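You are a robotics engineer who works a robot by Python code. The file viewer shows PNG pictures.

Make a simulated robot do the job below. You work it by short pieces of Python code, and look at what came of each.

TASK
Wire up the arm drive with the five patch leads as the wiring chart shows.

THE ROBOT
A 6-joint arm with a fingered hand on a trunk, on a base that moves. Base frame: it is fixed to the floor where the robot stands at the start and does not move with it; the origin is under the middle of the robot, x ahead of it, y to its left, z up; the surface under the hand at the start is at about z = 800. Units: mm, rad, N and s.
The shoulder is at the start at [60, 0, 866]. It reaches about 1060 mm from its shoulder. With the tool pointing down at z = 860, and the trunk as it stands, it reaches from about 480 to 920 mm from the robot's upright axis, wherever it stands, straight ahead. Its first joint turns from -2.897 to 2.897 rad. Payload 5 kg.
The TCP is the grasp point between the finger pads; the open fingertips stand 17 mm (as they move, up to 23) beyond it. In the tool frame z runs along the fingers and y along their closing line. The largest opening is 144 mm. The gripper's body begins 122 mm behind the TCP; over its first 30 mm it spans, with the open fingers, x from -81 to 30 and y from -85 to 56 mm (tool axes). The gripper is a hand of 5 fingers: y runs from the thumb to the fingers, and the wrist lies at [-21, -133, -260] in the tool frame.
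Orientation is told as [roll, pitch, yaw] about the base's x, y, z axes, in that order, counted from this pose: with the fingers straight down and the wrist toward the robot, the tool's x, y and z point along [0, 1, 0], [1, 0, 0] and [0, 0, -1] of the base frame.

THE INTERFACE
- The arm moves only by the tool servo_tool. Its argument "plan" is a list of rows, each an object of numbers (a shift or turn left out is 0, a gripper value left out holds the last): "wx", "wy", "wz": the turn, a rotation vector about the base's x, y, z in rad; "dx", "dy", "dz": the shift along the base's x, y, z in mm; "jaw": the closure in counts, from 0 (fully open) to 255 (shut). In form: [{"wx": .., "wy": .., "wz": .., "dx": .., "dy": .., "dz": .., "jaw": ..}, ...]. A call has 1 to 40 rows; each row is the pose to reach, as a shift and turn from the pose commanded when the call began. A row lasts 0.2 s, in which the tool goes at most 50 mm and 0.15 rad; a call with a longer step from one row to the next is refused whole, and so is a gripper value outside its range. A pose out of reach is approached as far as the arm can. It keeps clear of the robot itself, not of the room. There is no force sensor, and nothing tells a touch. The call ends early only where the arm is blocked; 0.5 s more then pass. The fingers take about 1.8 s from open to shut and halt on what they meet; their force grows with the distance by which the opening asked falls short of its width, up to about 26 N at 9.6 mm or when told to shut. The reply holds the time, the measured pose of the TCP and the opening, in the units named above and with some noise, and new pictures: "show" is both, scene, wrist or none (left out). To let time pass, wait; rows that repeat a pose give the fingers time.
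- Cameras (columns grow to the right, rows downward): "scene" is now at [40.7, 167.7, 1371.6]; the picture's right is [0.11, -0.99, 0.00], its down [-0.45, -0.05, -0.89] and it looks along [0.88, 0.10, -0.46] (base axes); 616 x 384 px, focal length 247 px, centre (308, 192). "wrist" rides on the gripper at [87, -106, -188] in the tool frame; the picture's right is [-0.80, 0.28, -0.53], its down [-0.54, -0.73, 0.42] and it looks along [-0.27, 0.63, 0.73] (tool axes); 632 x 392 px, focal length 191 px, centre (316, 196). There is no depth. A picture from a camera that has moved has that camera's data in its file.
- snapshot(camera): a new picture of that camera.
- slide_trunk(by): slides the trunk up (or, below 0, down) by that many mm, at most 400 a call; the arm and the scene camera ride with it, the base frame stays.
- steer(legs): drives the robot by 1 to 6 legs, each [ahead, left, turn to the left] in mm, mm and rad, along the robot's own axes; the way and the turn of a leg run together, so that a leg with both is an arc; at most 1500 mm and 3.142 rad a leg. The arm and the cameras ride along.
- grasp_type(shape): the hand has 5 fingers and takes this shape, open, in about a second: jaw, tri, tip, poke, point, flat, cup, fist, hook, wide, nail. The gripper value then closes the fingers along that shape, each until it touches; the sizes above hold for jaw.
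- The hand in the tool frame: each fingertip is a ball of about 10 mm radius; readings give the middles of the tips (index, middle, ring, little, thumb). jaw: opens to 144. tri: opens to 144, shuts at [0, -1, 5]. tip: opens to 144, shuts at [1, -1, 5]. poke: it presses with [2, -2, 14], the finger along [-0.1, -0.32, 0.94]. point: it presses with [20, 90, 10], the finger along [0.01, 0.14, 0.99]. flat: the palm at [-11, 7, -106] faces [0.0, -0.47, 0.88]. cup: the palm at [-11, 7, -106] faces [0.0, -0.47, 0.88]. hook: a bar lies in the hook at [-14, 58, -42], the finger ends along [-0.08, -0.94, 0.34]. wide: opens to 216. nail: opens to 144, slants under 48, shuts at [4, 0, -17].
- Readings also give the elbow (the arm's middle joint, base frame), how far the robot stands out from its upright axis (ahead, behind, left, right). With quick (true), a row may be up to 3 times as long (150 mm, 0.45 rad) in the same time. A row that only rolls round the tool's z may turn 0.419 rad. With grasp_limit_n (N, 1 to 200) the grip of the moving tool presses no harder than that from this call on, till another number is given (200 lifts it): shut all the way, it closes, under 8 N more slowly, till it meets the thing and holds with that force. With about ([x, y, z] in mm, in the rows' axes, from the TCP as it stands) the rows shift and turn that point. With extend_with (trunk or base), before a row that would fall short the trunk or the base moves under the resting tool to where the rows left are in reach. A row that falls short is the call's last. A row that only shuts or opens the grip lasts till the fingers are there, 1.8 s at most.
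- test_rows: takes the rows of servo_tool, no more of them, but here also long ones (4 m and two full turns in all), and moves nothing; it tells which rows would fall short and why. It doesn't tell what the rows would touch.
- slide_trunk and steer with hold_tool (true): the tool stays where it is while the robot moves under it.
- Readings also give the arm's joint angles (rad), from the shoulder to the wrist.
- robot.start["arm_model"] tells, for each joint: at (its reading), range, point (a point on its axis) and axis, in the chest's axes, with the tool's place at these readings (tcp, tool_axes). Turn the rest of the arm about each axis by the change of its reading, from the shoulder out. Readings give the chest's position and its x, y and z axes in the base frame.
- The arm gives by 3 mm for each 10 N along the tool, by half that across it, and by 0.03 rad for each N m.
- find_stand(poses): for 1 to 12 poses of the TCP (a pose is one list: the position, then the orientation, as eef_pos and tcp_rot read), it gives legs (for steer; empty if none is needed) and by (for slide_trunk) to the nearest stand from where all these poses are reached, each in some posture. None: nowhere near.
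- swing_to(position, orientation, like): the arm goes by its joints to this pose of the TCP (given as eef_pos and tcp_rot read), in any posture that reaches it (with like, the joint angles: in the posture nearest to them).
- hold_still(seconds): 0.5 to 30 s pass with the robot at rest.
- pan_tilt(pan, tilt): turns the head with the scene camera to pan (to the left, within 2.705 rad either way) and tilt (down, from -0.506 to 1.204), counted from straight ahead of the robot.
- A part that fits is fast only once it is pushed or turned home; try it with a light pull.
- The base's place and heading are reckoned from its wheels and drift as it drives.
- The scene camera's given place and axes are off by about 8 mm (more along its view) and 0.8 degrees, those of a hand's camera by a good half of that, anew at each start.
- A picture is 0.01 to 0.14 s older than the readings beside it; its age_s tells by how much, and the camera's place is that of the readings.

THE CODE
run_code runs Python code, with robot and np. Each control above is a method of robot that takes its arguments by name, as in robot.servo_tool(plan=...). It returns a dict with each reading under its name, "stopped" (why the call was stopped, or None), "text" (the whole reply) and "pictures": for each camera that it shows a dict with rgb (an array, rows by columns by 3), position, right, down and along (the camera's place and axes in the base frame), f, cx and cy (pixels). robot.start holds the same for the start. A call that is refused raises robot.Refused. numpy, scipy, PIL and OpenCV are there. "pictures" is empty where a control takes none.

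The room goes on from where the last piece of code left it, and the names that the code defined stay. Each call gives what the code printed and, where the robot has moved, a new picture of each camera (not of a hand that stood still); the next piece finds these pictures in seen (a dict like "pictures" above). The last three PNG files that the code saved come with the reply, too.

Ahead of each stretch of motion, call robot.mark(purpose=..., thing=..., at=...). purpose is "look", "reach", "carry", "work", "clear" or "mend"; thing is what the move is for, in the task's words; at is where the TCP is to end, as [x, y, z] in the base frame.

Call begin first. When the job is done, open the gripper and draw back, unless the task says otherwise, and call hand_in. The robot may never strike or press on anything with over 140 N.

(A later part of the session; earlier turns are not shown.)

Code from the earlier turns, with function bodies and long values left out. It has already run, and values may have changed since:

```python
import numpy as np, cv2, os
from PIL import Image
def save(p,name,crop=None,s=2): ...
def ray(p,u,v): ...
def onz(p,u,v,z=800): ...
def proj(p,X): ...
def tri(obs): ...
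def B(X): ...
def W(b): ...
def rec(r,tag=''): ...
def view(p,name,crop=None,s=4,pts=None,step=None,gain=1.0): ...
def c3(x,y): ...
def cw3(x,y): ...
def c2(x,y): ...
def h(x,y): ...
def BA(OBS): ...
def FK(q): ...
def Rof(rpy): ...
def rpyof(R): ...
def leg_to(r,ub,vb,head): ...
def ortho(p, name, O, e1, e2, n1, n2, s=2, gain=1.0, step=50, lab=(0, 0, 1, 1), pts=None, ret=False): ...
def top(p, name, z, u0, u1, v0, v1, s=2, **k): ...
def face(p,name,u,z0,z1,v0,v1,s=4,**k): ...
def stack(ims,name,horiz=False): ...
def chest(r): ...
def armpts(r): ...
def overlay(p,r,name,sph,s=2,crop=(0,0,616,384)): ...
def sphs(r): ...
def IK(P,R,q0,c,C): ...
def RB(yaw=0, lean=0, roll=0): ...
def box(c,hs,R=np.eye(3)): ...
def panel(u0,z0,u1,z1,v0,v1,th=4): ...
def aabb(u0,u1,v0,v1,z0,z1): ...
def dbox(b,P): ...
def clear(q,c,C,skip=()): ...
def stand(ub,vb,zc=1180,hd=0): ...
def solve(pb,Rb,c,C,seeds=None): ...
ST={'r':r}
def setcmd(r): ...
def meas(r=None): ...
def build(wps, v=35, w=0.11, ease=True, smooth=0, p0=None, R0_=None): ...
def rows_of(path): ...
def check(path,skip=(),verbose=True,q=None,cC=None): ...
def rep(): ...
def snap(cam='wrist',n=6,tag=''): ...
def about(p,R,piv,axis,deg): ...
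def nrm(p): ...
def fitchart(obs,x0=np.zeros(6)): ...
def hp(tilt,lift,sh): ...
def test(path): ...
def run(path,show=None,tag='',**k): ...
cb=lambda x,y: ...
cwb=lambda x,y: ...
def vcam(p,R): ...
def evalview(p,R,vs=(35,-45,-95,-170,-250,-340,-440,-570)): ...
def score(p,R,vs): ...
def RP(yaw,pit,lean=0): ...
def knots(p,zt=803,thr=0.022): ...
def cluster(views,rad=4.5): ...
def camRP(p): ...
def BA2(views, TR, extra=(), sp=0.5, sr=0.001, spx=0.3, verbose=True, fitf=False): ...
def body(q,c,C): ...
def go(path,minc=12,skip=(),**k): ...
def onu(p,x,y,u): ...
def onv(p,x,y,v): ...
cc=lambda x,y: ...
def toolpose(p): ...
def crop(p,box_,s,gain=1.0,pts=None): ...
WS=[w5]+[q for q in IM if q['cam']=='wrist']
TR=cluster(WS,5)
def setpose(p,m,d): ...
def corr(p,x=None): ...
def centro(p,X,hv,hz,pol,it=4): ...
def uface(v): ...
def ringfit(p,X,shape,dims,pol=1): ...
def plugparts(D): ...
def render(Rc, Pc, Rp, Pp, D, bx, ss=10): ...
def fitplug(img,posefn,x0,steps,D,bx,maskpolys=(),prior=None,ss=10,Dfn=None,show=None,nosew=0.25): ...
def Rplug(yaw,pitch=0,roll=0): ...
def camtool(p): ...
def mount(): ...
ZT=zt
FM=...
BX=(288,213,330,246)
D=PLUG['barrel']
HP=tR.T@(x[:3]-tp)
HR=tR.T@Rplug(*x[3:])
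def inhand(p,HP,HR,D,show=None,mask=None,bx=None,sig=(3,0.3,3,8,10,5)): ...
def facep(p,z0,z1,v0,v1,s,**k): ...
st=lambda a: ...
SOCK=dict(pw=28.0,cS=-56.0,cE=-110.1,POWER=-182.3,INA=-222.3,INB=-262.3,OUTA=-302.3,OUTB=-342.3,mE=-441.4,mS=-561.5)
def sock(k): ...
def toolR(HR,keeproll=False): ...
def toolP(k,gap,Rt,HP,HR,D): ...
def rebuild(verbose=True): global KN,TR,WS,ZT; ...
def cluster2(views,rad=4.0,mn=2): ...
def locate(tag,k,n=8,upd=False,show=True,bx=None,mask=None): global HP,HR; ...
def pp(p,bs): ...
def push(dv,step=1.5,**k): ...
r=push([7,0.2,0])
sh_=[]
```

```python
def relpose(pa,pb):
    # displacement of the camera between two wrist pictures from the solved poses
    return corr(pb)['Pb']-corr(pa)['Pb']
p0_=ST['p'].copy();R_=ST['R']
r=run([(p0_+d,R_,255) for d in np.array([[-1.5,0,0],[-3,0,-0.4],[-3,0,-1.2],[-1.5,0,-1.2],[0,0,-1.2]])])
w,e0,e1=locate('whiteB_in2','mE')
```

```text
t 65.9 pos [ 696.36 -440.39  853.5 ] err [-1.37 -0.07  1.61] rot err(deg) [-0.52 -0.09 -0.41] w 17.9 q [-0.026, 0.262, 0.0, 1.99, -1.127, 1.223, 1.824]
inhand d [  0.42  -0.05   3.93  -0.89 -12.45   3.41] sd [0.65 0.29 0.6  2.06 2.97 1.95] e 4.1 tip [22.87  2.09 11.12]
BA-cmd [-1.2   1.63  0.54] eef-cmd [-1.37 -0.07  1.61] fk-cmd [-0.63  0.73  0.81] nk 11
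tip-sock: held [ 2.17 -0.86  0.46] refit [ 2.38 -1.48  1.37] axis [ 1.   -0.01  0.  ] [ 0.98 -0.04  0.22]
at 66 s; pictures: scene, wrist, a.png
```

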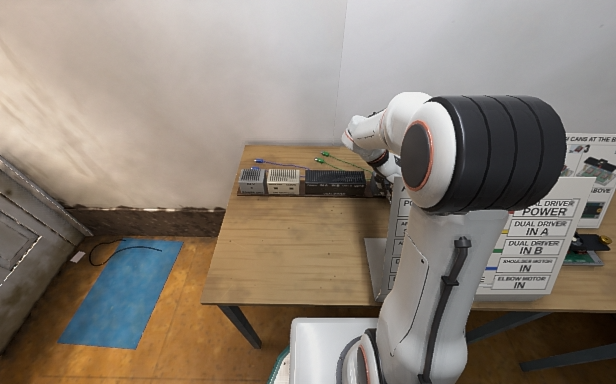

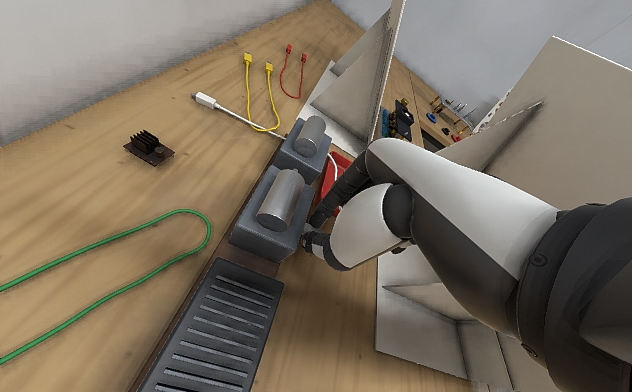

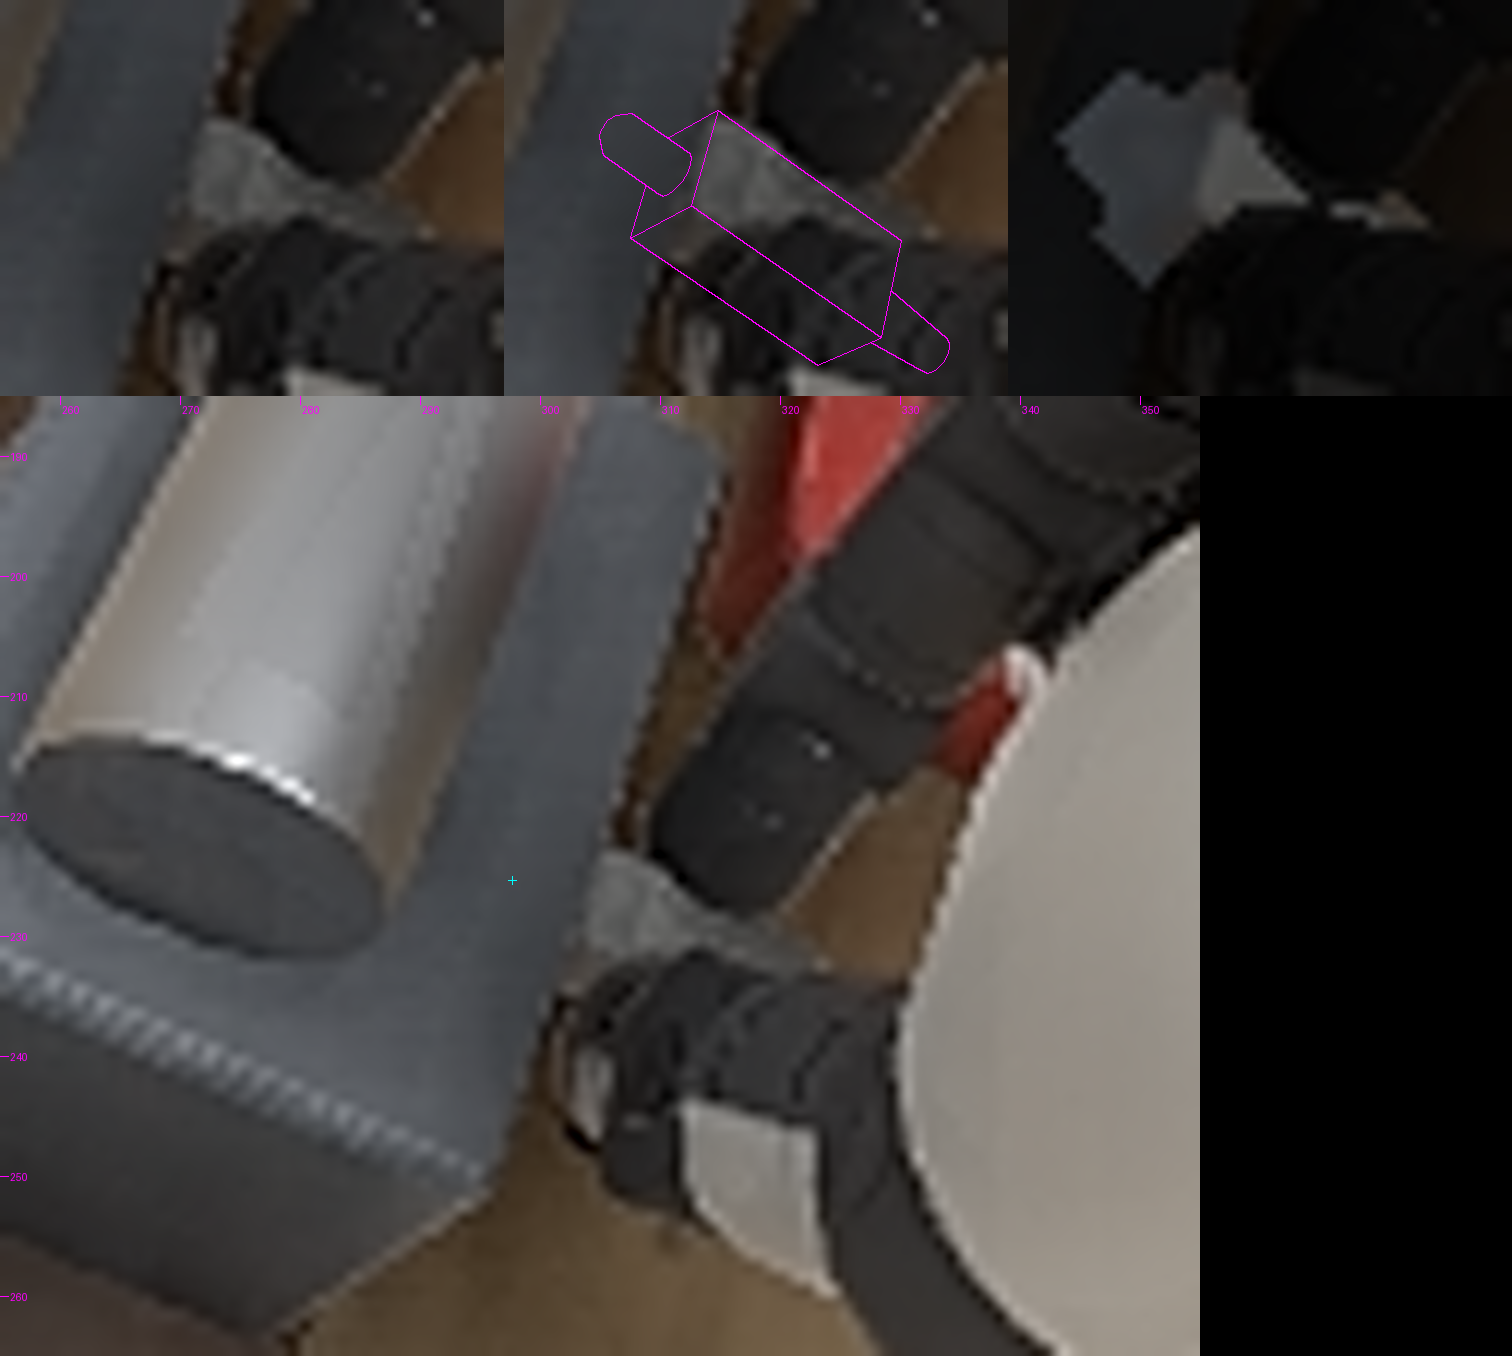

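```python
def nb(p):
    a=p['rgb'].astype(np.float32);return np.clip(a/a[240:270,335:365].mean()*190,0,255)
ims=[crop(nb(WS[i]),(294,216,330,242),20,1.3) for i in (14,16,17,18,19)]
stack(ims[:2],'/tmp/1.jpg',True);a=Image.open('/tmp/1.jpg').copy();stack(ims[2:4],'/tmp/1.jpg',True);b=Image.open('/tmp/1.jpg').copy()
stack([a,b,ims[4]],'a.png')
for i in (16,17,18,19): print(camtool(WS[i])[0],WS[i]['cmd'][0],WS[i]['r']['fingertips'][0],WS[i]['r']['fingertips'][4],WS[i]['r']['chest position'])
```

```text
[ 672.04 -436.28  852.03] [ 672.43 -438.51  852.29] [2.3, 14.6, 4.4] [1.0, -14.9, 1.9] [316.3, -132.3, 1005.2]
[ 691.28 -438.64  852.45] [ 690.73 -440.51  853.09] [2.3, 14.6, 4.4] [1.0, -14.9, 1.9] [316.3, -132.3, 1005.2]
[ 696.37 -438.41  852.86] [ 697.73 -440.31  853.09] [2.3, 14.6, 4.4] [1.0, -14.9, 1.9] [316.2, -132.6, 1005.2]
[ 696.53 -438.69  852.43] [ 697.73 -440.31  851.89] [2.3, 14.6, 4.4] [-0.4, -14.1, 1.7] [316.1, -132.6, 1005.2]
at 66 s; pictures: a.png
```

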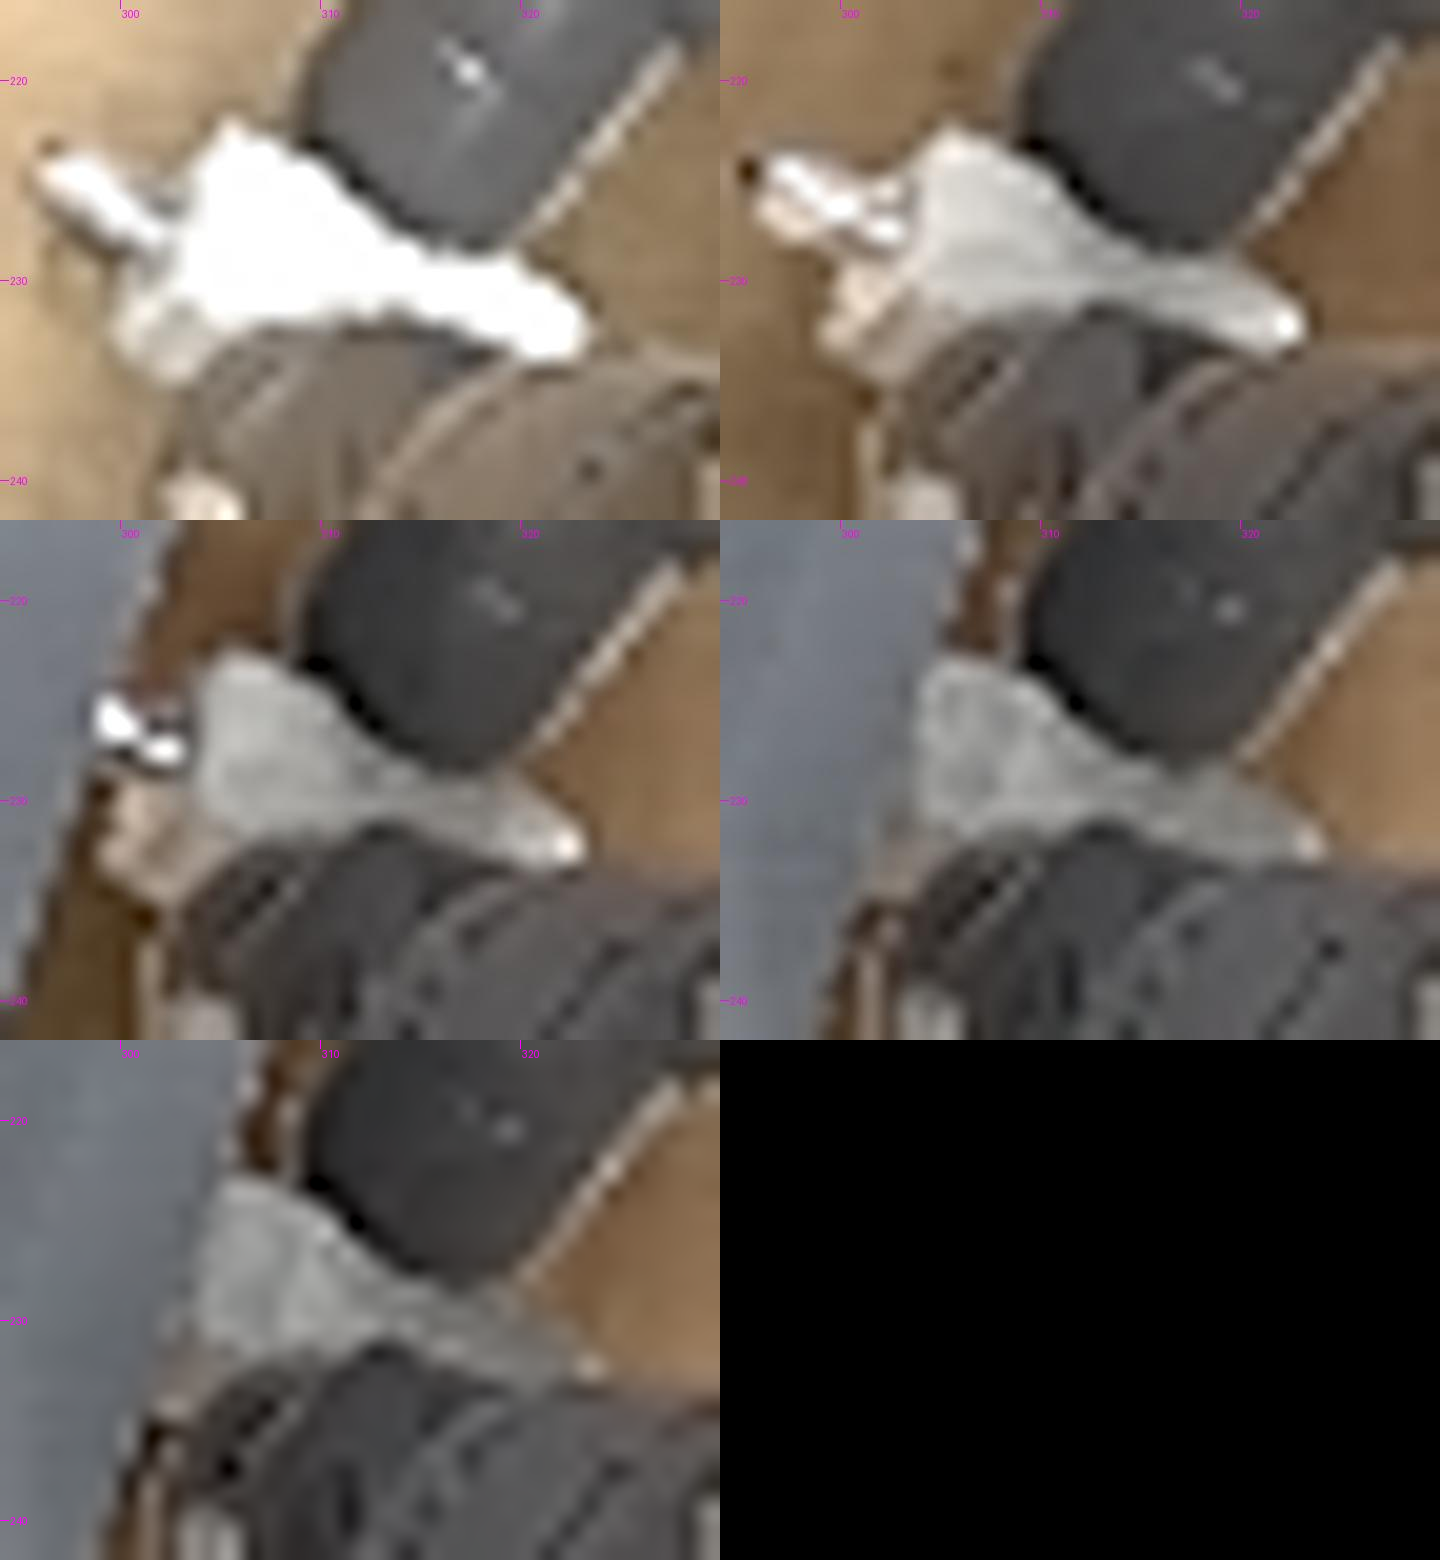

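```python
sh_=[];q=corr(WS[14])
for zp in (0.3,6):
    x0=np.array([871.5,-558.7,ZT+5.6+2,90,0,0])
    x,sd,e=fitplug(WS[14]['rgb'],lambda x:(q['Rb'],q['Pb'],Rplug(*x[3:]),x[:3]),x0,[.25,.25,.25,1,1,2],D,BX,FM,prior=(x0,[5,5,zp,10,3,6]),show=sh_);print(x,sd,e)
robot.mark(purpose="mend",thing="white lead, first plug (pin missed the socket)",at=W(ST['p']+[-12,-1.5,-2]).tolist())
r=run(build([(ST['p']+[-5,0,0],ST['R'],None,5),(ST['p']+[-13,-1.3,-2],ST['R'],None,5)]))
w,e0,e1=locate('whiteB_back','mE')
ims=[crop(nb(WS[i]),(290,216,330,242),18,1.1) for i in (16,len(WS)-1)];stack(ims,'b.png',True)
```

```text
[ 871.23 -558.56  808.02   90.6     3.32    3.39] [0.2  0.13 0.27 0.47 0.71 1.  ] 4.306070873545478
[ 870.5  -558.09  809.4    90.58    2.82    2.78] [0.35 0.18 0.64 0.59 0.84 1.01] 4.351421224969634
t 67.1 pos [ 684.2  -440.81  851.  ] err [-0.53  0.8   1.11] rot err(deg) [-0.41 -0.22 -0.18] w 17.9 q [-0.024, 0.234, 0.0, 2.035, -1.129, 1.204, 1.845]
inhand d [ 0.46  0.    1.13 -1.88 -0.68  0.39] sd [0.23 0.26 0.44 0.92 1.08 1.25] e 4.8 tip [23.05  2.21 12.91]
BA-cmd [-0.07  2.07  0.35] eef-cmd [-0.53  0.8   1.11] fk-cmd [0.25 1.07 0.37] nk 12
tip-sock: held [-9.76 -1.58 -1.76] refit [-9.23 -2.37 -2.62] axis [ 1.   -0.01  0.  ] [ 1.   -0.04  0.01]
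at 67 s; pictures: scene, wrist, a.png, b.png
```

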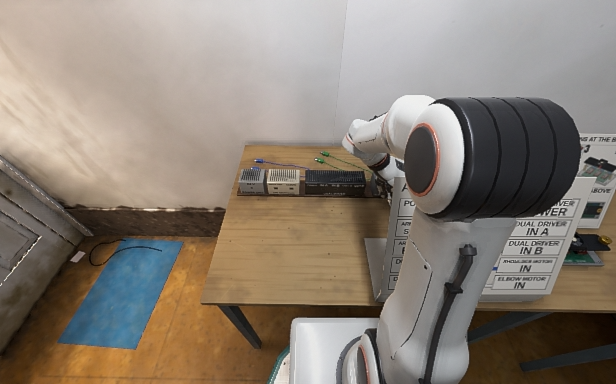

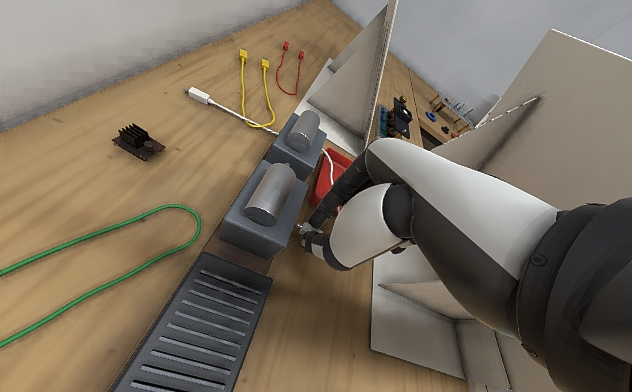

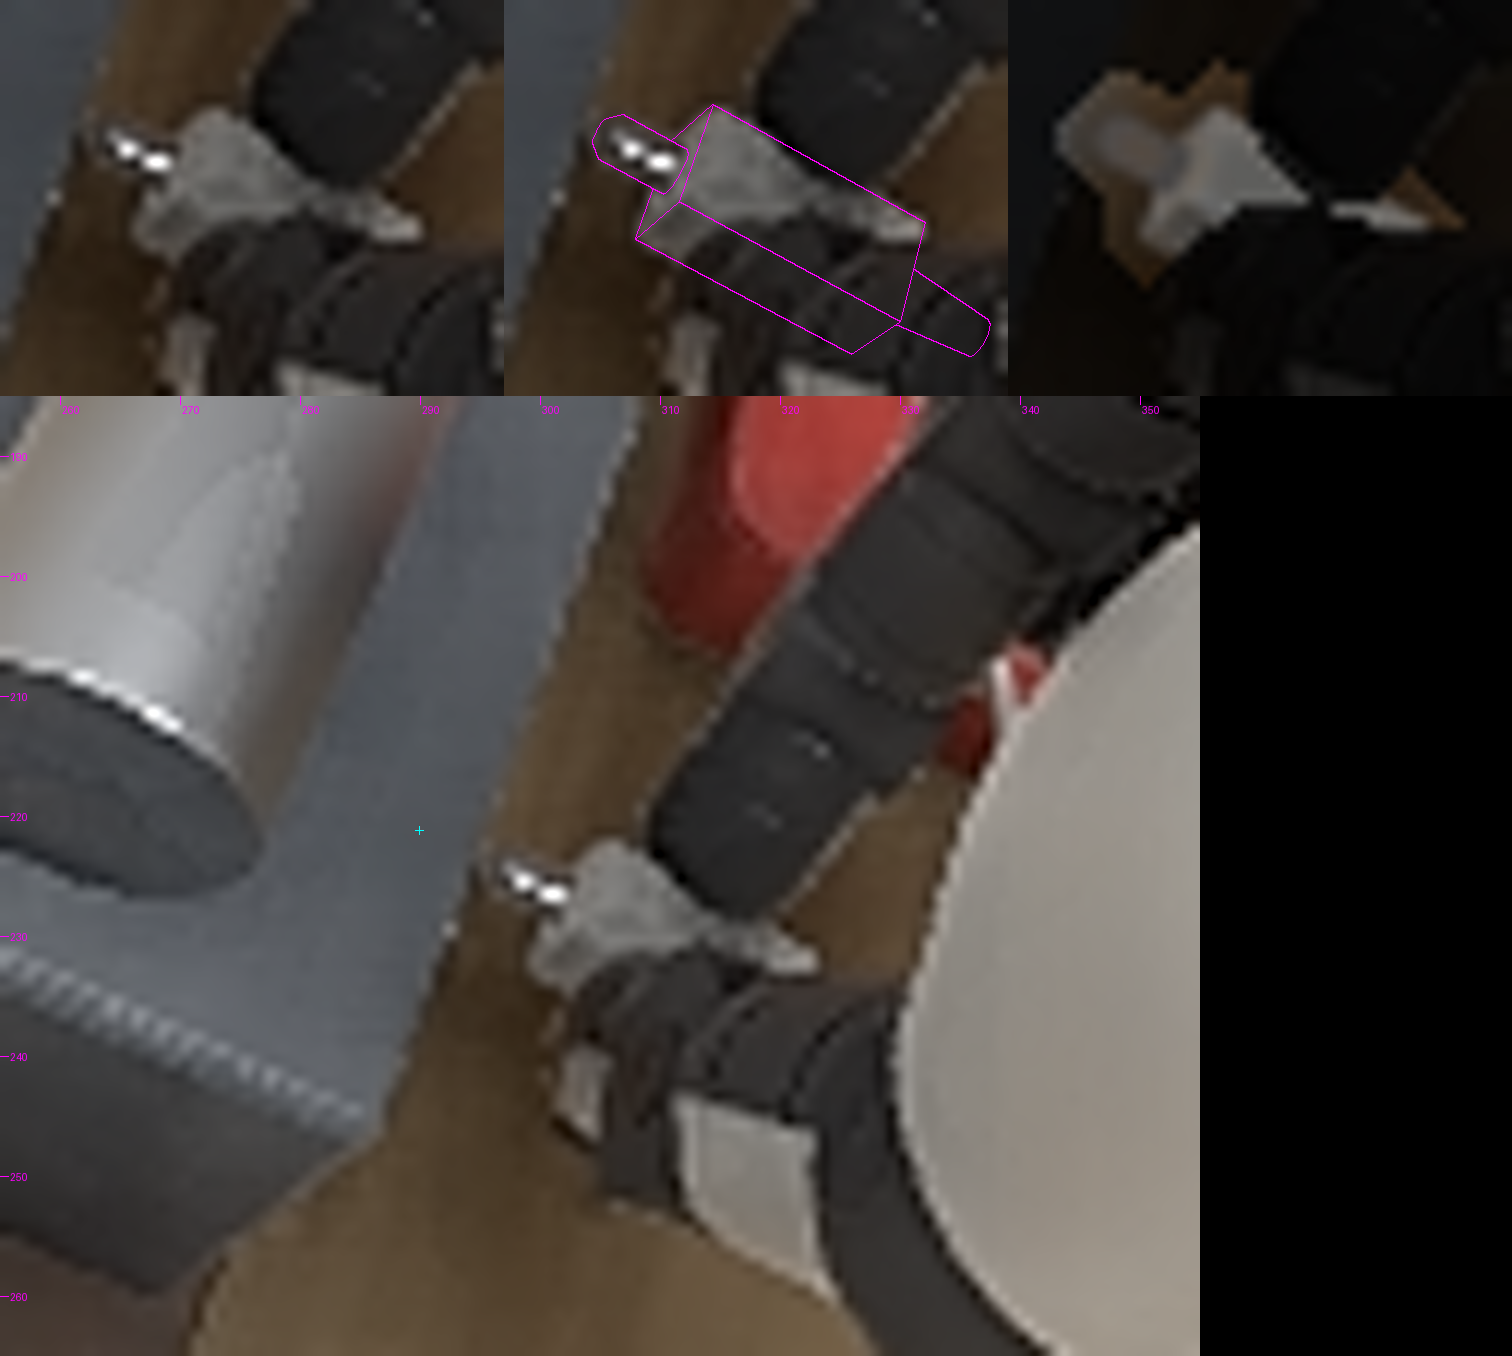

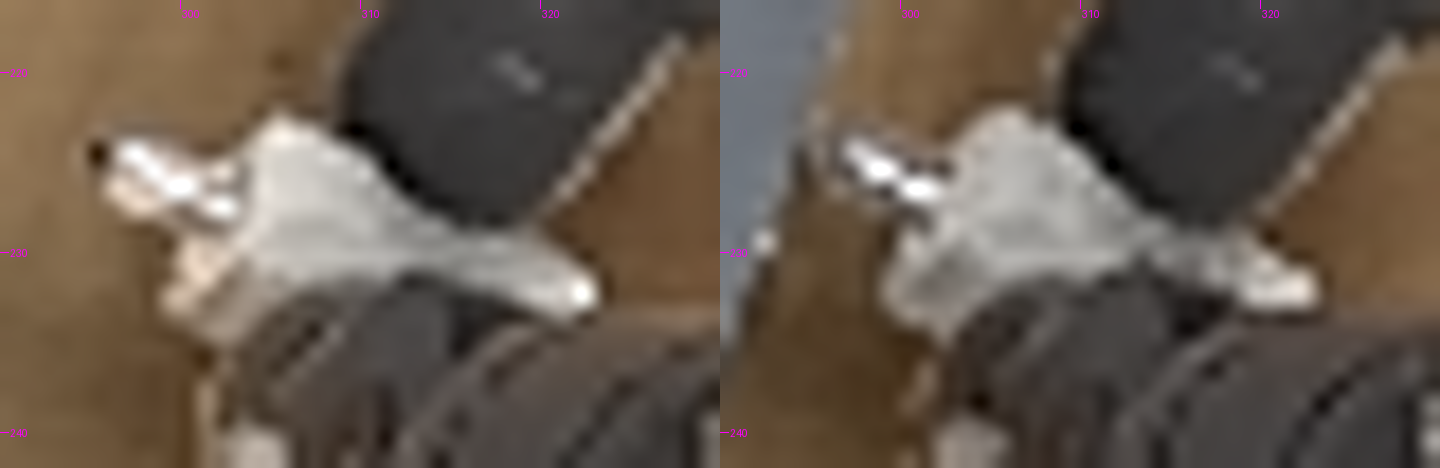

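```python
tp,tR=camtool(WS[14]);HP=tR.T@(x[:3]-tp);HR=tR.T@Rplug(x[3],x[4]-1.2,x[5]);print('front',HP,'axis',HR[:,0],'pinch',HP-HR[:,0]*13,'tip',HP+HR[:,0]*9.3)
for i in (16,len(WS)-1):
    P2,R2=inhand(WS[i],HP,HR,D,sig=(1,0.3,0.5,3,5,3))
ZS=842.0;FACE=[720.0,0.0043];SOCK['mE']=-441.6
tp,tR=camtool(w);print('tip-sock',tp+tR@(HP+HR[:,0]*9.3)-sock('mE'),tp+tR@(P2+R2[:,0]*9.3)-sock('mE'))
```

```text
front [14.62 -0.31  7.97] axis [ 0.99 -0.01  0.1 ] pinch [ 1.69 -0.14  6.66] tip [23.87 -0.44  8.91]
inhand d [ 0.14 -0.16 -0.02  2.42 -2.03  1.28] sd [0.16 0.19 0.35 0.82 1.18 1.45] e 4.6 tip [24.06 -1.5   8.05]
inhand d [ 0.65  0.09  0.28 -0.7  -0.96  1.28] sd [0.15 0.18 0.25 0.91 1.2  1.17] e 4.8 tip [24.56 -0.05  8.83]
tip-sock [-8.9   0.94  1.46] [-8.25  0.51  1.6 ]
at 67 s; pictures: none, as the robot has not moved
```

```python
HP,HR=P2,R2
robot.mark(purpose="work",thing="white lead, first plug, into ELBOW MOTOR IN",at=W(ST['p']+[19,-0.7,-1.9]).tolist())
p0_=ST['p'].copy();R_=ST['R']
r=run([(p0_+d,R_,255) for d in np.array([[2.5,-0.6,-1.6],[5,-0.6,-1.9],[7,-0.6,-1.9],[8.5,-0.6,-1.9],[10,-0.6,-1.9],[11.5,-0.6,-1.9]])])
w,e0,e1=locate('whiteB_in3','mE')
```

```text
t 68.8 pos [ 693.32 -440.88  847.9 ] err [-2.91  1.33 -0.09] rot err(deg) [-0.51 -0.04 -0.35] w 17.9 q [-0.023, 0.26, 0.0, 2.005, -1.129, 1.21, 1.838]
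inhand d [-0.32 -0.1   1.89  4.67 -8.1   5.9 ] sd [0.43 0.29 0.55 1.89 2.34 1.9 ] e 5.1 tip [24.22 -1.7   7.44]
BA-cmd [-3.01  2.07 -0.35] eef-cmd [-2.91  1.33 -0.09] fk-cmd [-2.81  1.15  0.6 ] nk 12
tip-sock: held [ 0.34 -0.49 -0.84] refit [-0.01  1.19  0.5 ] axis [ 1.   -0.06 -0.  ] [0.99 0.01 0.15]
at 69 s; pictures: scene, wrist, a.png
```

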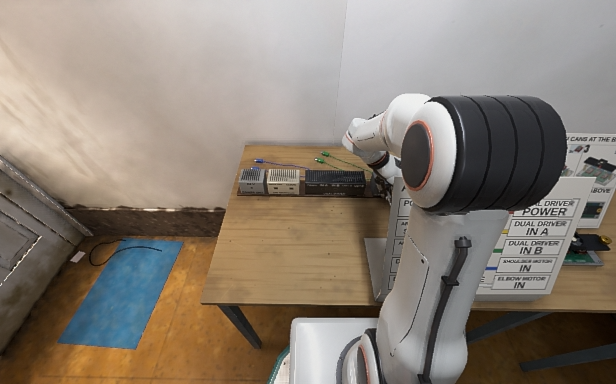

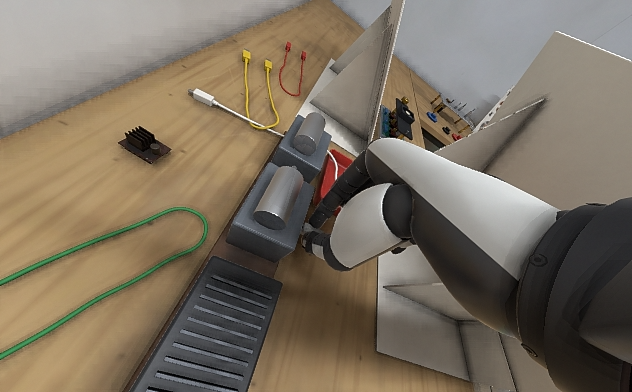

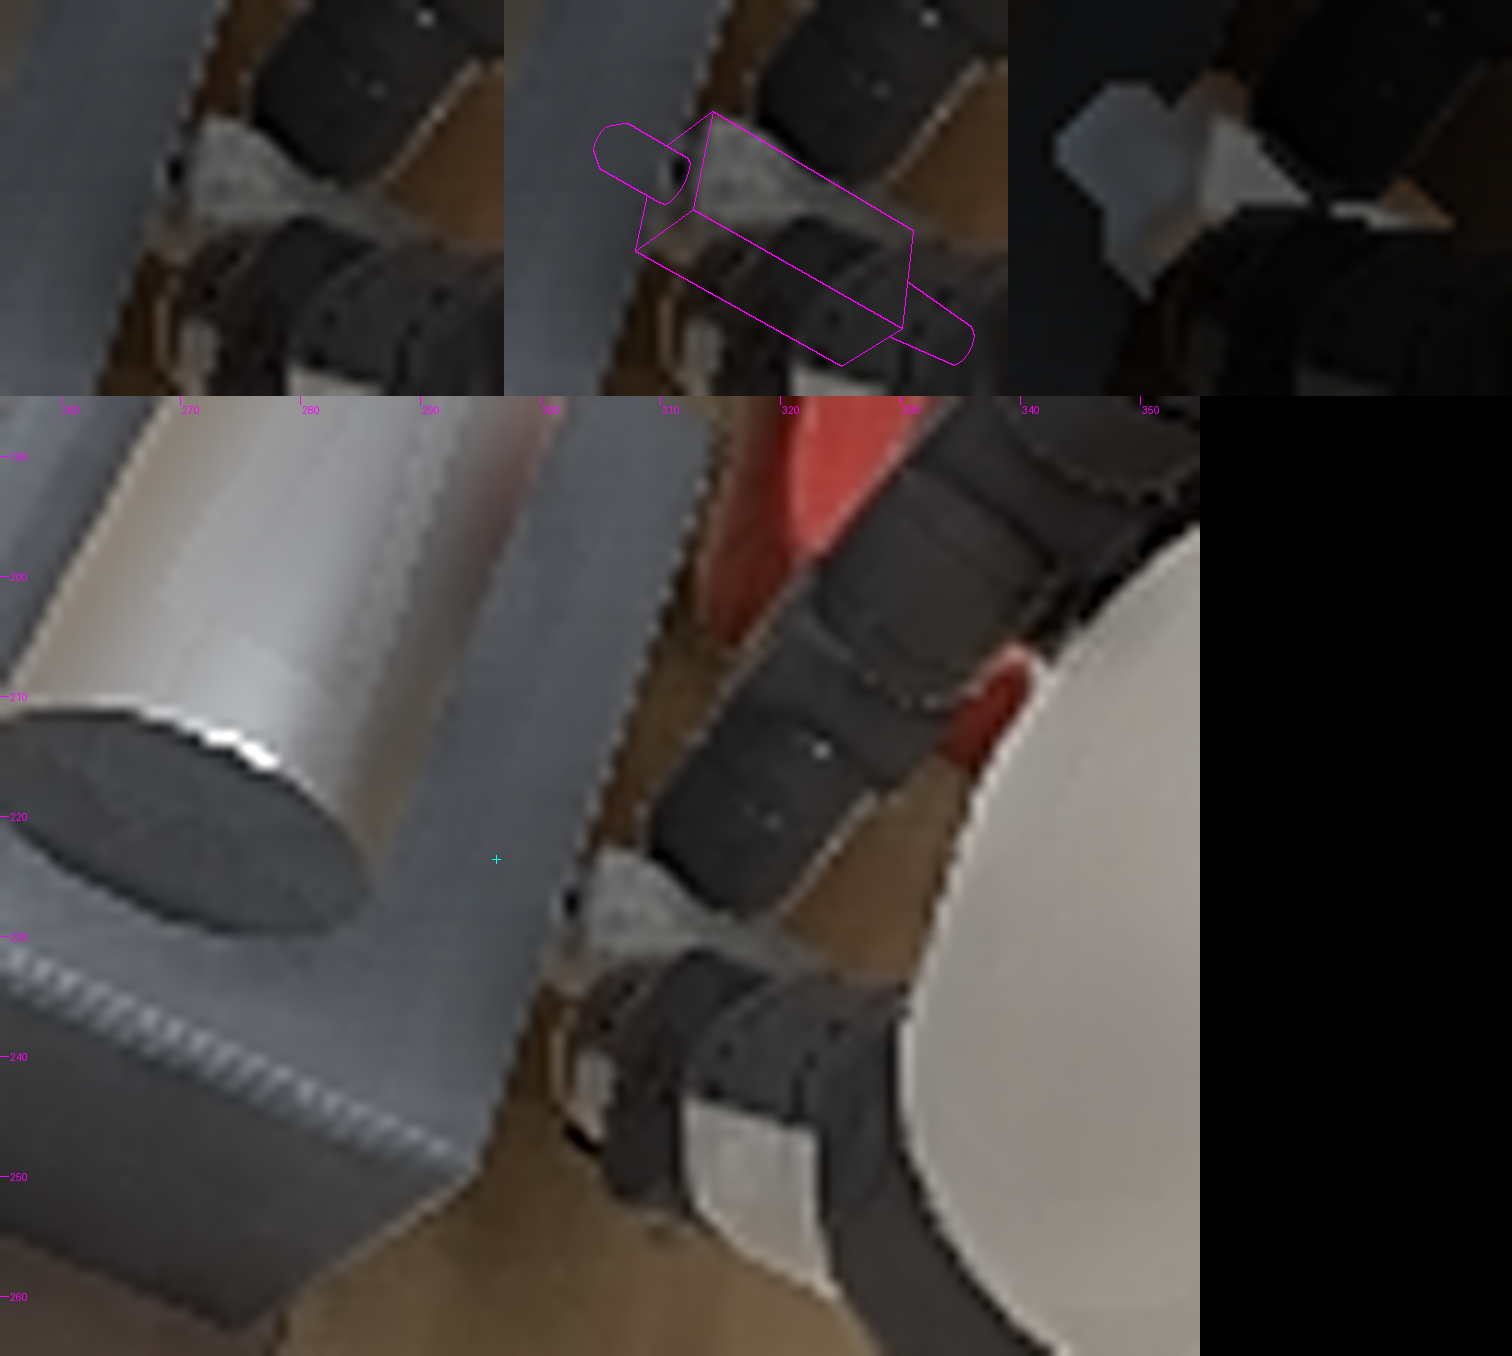

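```python
ims=[crop(nb(WS[i]),(294,216,330,242),20,1.2) for i in (16,18,20,21)]
stack(ims[:2],'/tmp/1.jpg',True);a=Image.open('/tmp/1.jpg').copy();stack(ims[2:4],'/tmp/1.jpg',True);b=Image.open('/tmp/1.jpg').copy()
stack([a,b],'a.png')
for i in range(16,22): print(i,camtool(WS[i])[0],WS[i]['cmd'][0],WS[i]['r']['fingertips'][0],WS[i]['r']['fingertips'][4],WS[i]['r']['chest position'])
s_=snap('scene',8);view(s_,'b.png',(360,160,420,220),16,gain=1.5)
print(clear(np.array(ST['r']['joint angles']),*chest(ST['r']))[:5])
```

```text
16 [ 671.93 -436.32  851.96] [ 672.43 -438.51  852.29] [2.3, 14.6, 4.4] [1.0, -14.9, 1.9] [316.3, -132.3, 1005.2]
17 [ 691.16 -438.67  852.38] [ 690.73 -440.51  853.09] [2.3, 14.6, 4.4] [1.0, -14.9, 1.9] [316.3, -132.3, 1005.2]
18 [ 696.23 -438.42  852.8 ] [ 697.73 -440.31  853.09] [2.3, 14.6, 4.4] [1.0, -14.9, 1.9] [316.2, -132.6, 1005.2]
19 [ 696.41 -438.71  852.35] [ 697.73 -440.31  851.89] [2.3, 14.6, 4.4] [-0.4, -14.1, 1.7] [316.1, -132.6, 1005.2]
20 [ 684.61 -439.45  850.19] [ 684.73 -441.61  849.89] [2.3, 14.6, 4.4] [1.6, -14.0, 2.7] [316.3, -132.3, 1005.2]
21 [ 693.22 -440.14  847.64] [ 696.23 -442.21  847.99] [2.3, 14.6, 4.4] [-0.3, -14.3, 1.9] [316.0, -132.6, 1005.2]
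[(10, 'mot', 'hand'), (32, 'dev', 'hand'), (32, 'motc', 'hand'), (44, 'tray', 'hand'), (47, 'chart', 'fore')]
at 69 s; pictures: a.png, b.png
```

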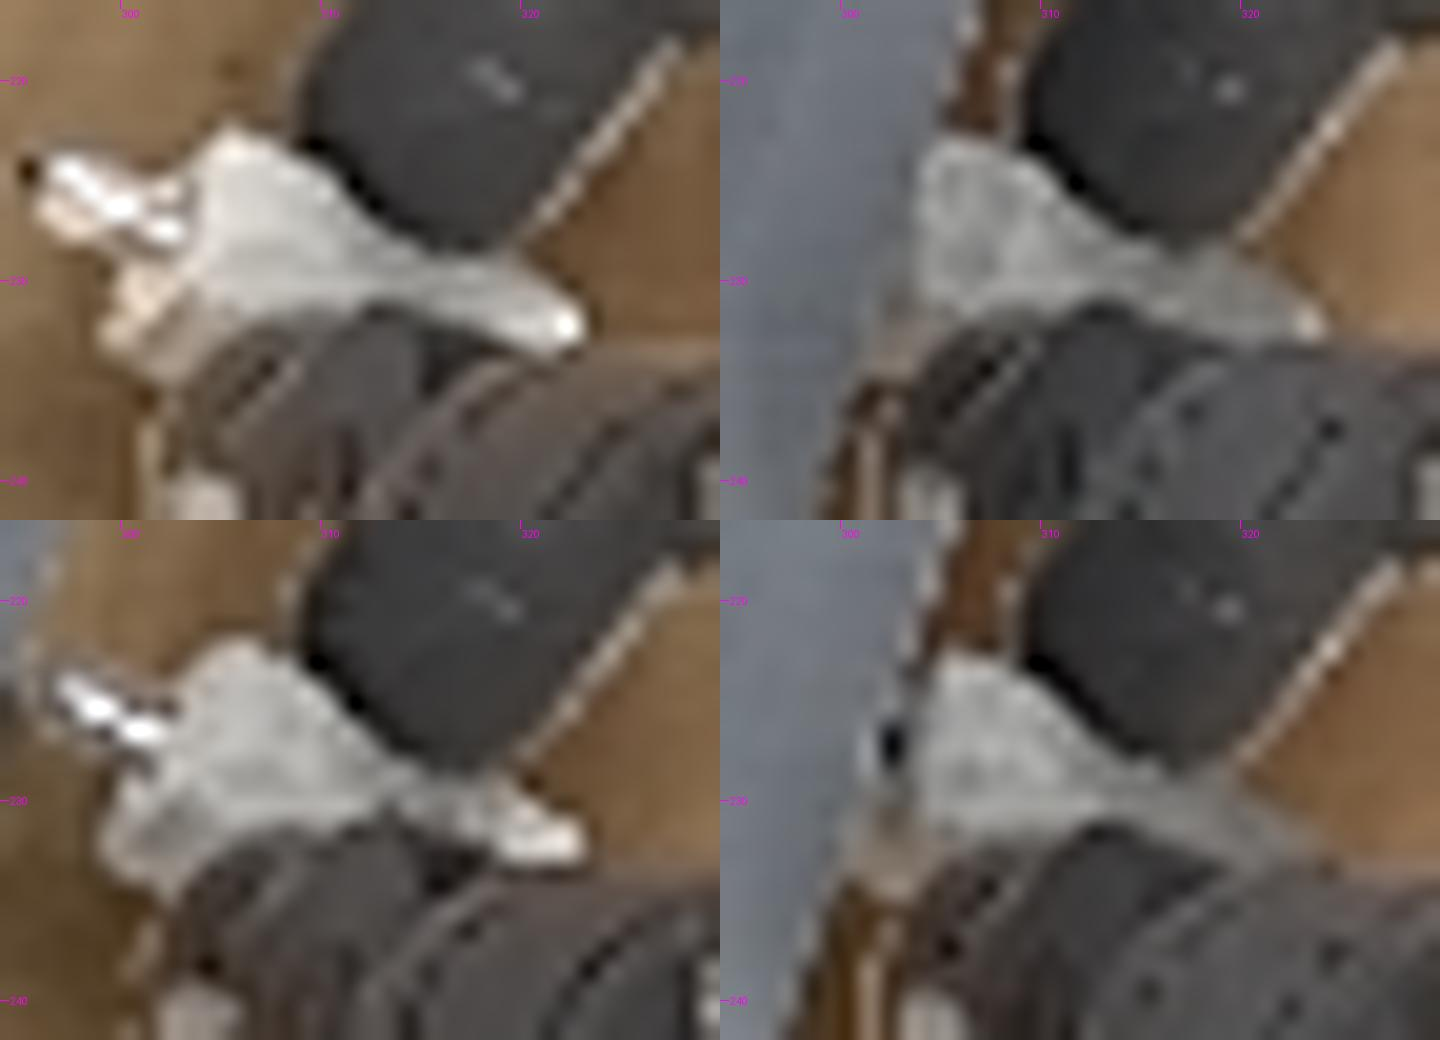

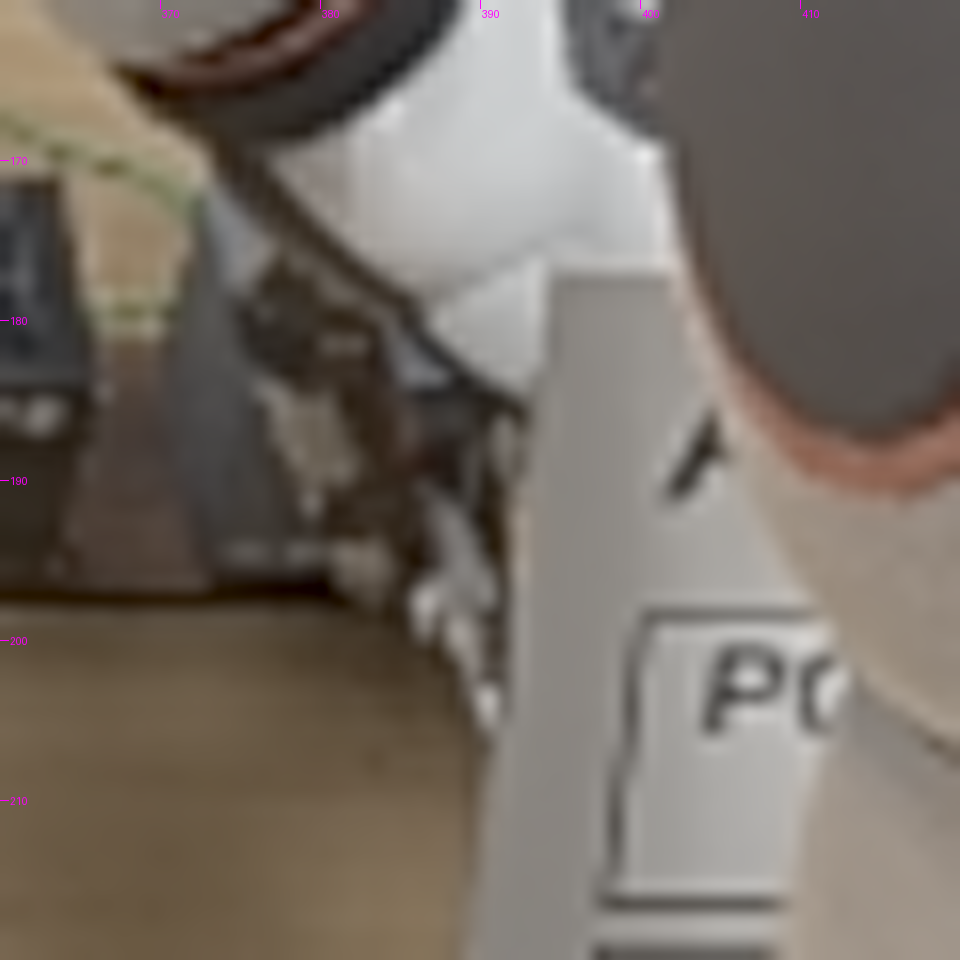

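```python
R_=ST['R']
pts=np.array([[693,-442.2,848],[689,-441.8,849],[688,-440.6,852.4],[691,-440.5,852.5],[693.5,-440.5,852.5],[695.5,-440.5,852.5],[697.5,-440.5,852.5],[699.3,-440.5,852.5]])
r=run([(p,R_,255) for p in pts])
w,e0,e1=locate('whiteB_in4','mE')
```

```text
t 70.8 pos [ 697.28 -440.6   851.7 ] err [-2.02 -0.1  -0.8 ] rot err(deg) [-0.4  -0.04 -0.35] w 17.9 q [-0.024, 0.265, 0.0, 1.986, -1.126, 1.225, 1.822]
inhand d [-1.4  -0.05  4.05 -2.24 -6.81  4.59] sd [0.63 0.29 0.51 2.18 3.35 2.59] e 3.3 tip [23.2   0.96 10.3 ]
BA-cmd [-1.92  1.32 -0.63] eef-cmd [-2.02 -0.1  -0.8 ] fk-cmd [-1.78  0.11  0.11] nk 12
tip-sock: held [4.44 0.28 3.22] refit [ 3.14 -0.67  1.65] axis [ 1.   -0.06 -0.  ] [ 0.99 -0.11  0.11]
at 71 s; pictures: scene, wrist, a.png
```

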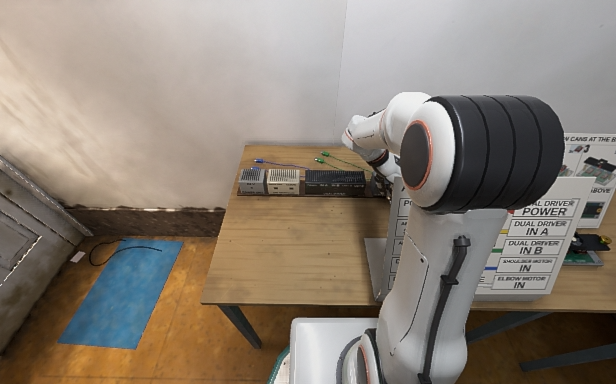

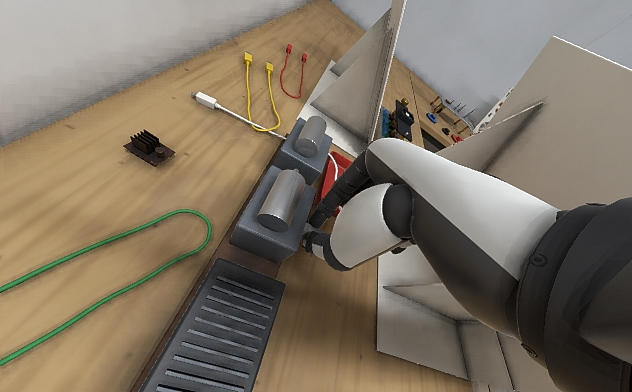

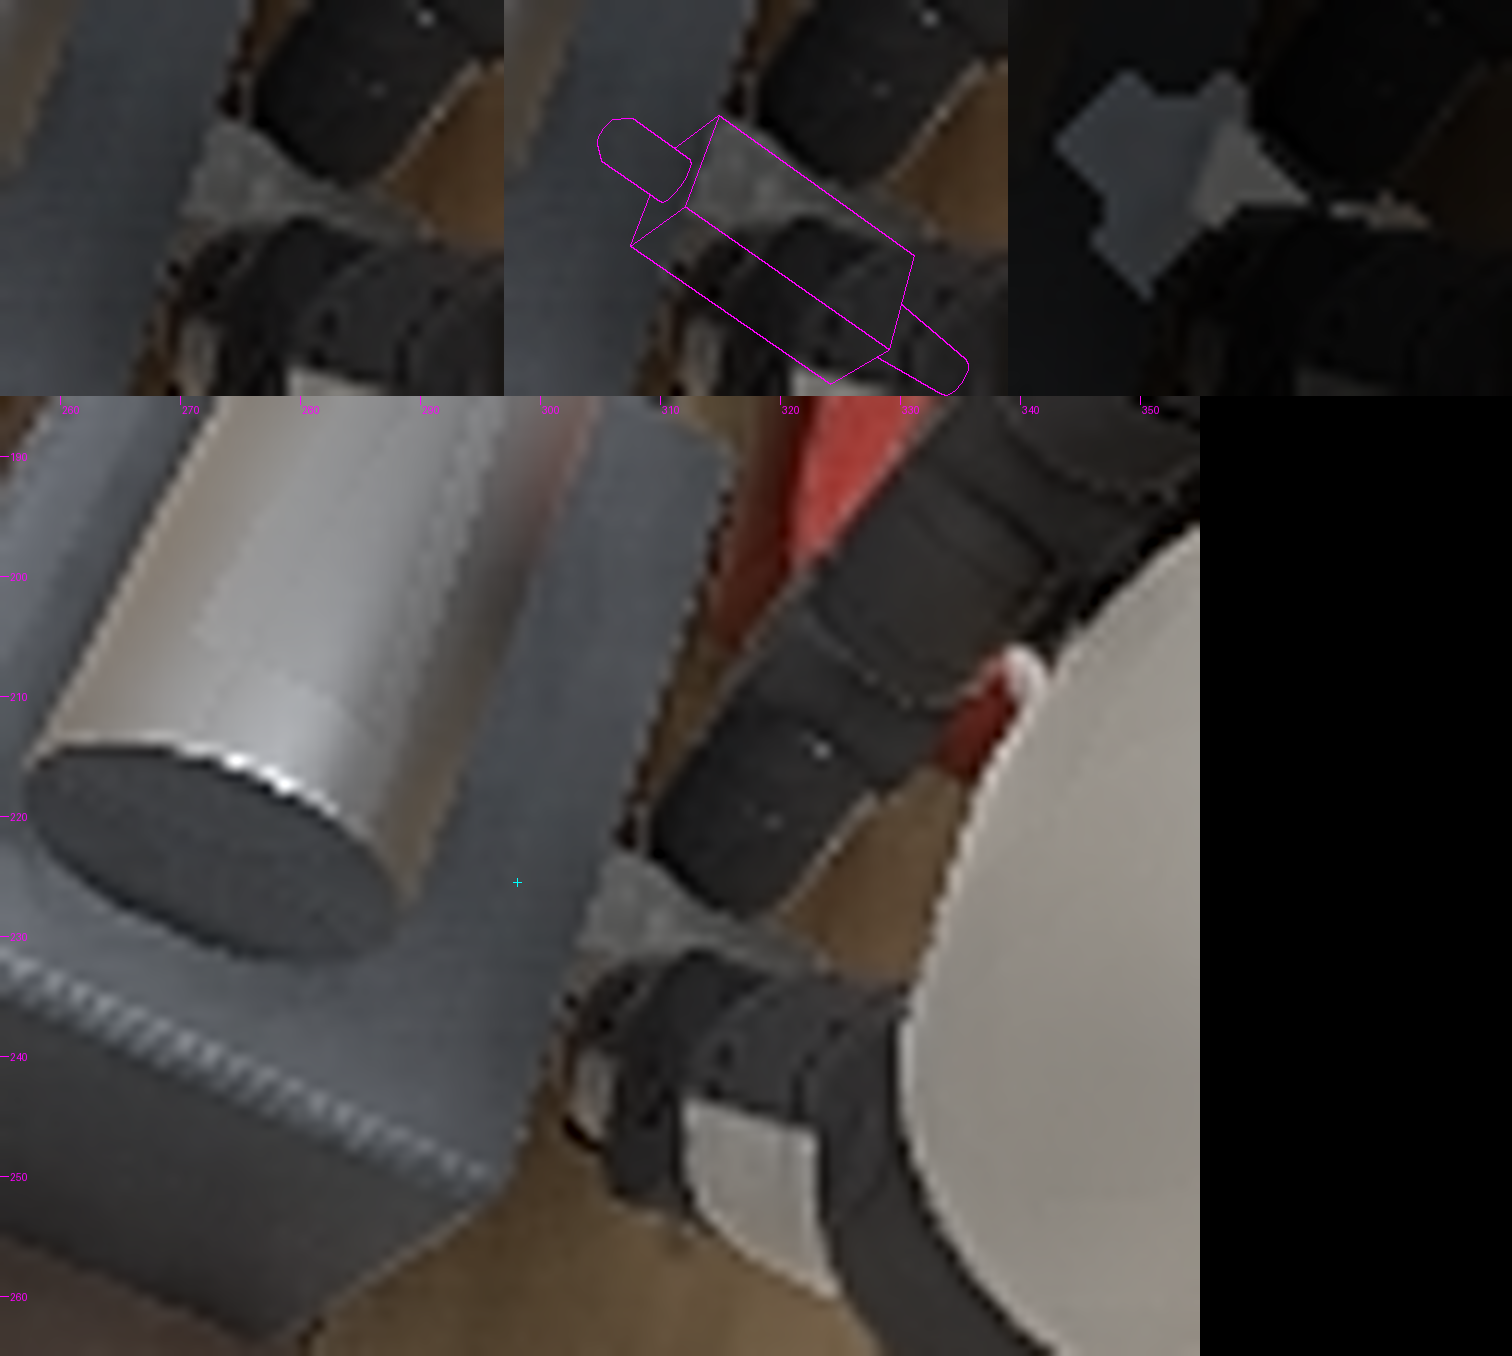

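```python
def state(tag,n=8):
    w=snap('wrist',n,tag=tag);rebuild(False);tp,tR=camtool(w);fk=B(armpts(ST['r'])[0]);e_=B(ST['r']['eef_pos'])
    print('BA',tp,'BA-cmd',tp-ST['p'],'eef-cmd',e_-ST['p'],'fk-cmd',fk-ST['p'],'tips',ST['r']['fingertips'][0],ST['r']['fingertips'][4]);return w
r=push([4,0,0],step=1.4)
w=state('whiteB_in5')
s2=snap('scene',8)
stack([crop(nb(w),(294,216,330,246),20,1.2),crop(s2,(370,180,400,210),20,1.5)],'a.png',True)
```

```text
t 71.5 pos [ 699.89 -441.23  852.5 ] err [-3.41 -0.73  0.  ] rot err(deg) [-0.45  0.07 -0.53] w 17.9 q [-0.024, 0.271, 0.0, 1.977, -1.126, 1.23, 1.815]
BA [ 699.04 -439.53  852.47] BA-cmd [-4.26  0.97 -0.03] eef-cmd [-3.41 -0.73  0.  ] fk-cmd [-3.9   0.13  0.51] tips [2.3, 14.6, 4.4] [-0.3, -14.3, 1.9]
at 72 s; pictures: scene, wrist, a.png
```

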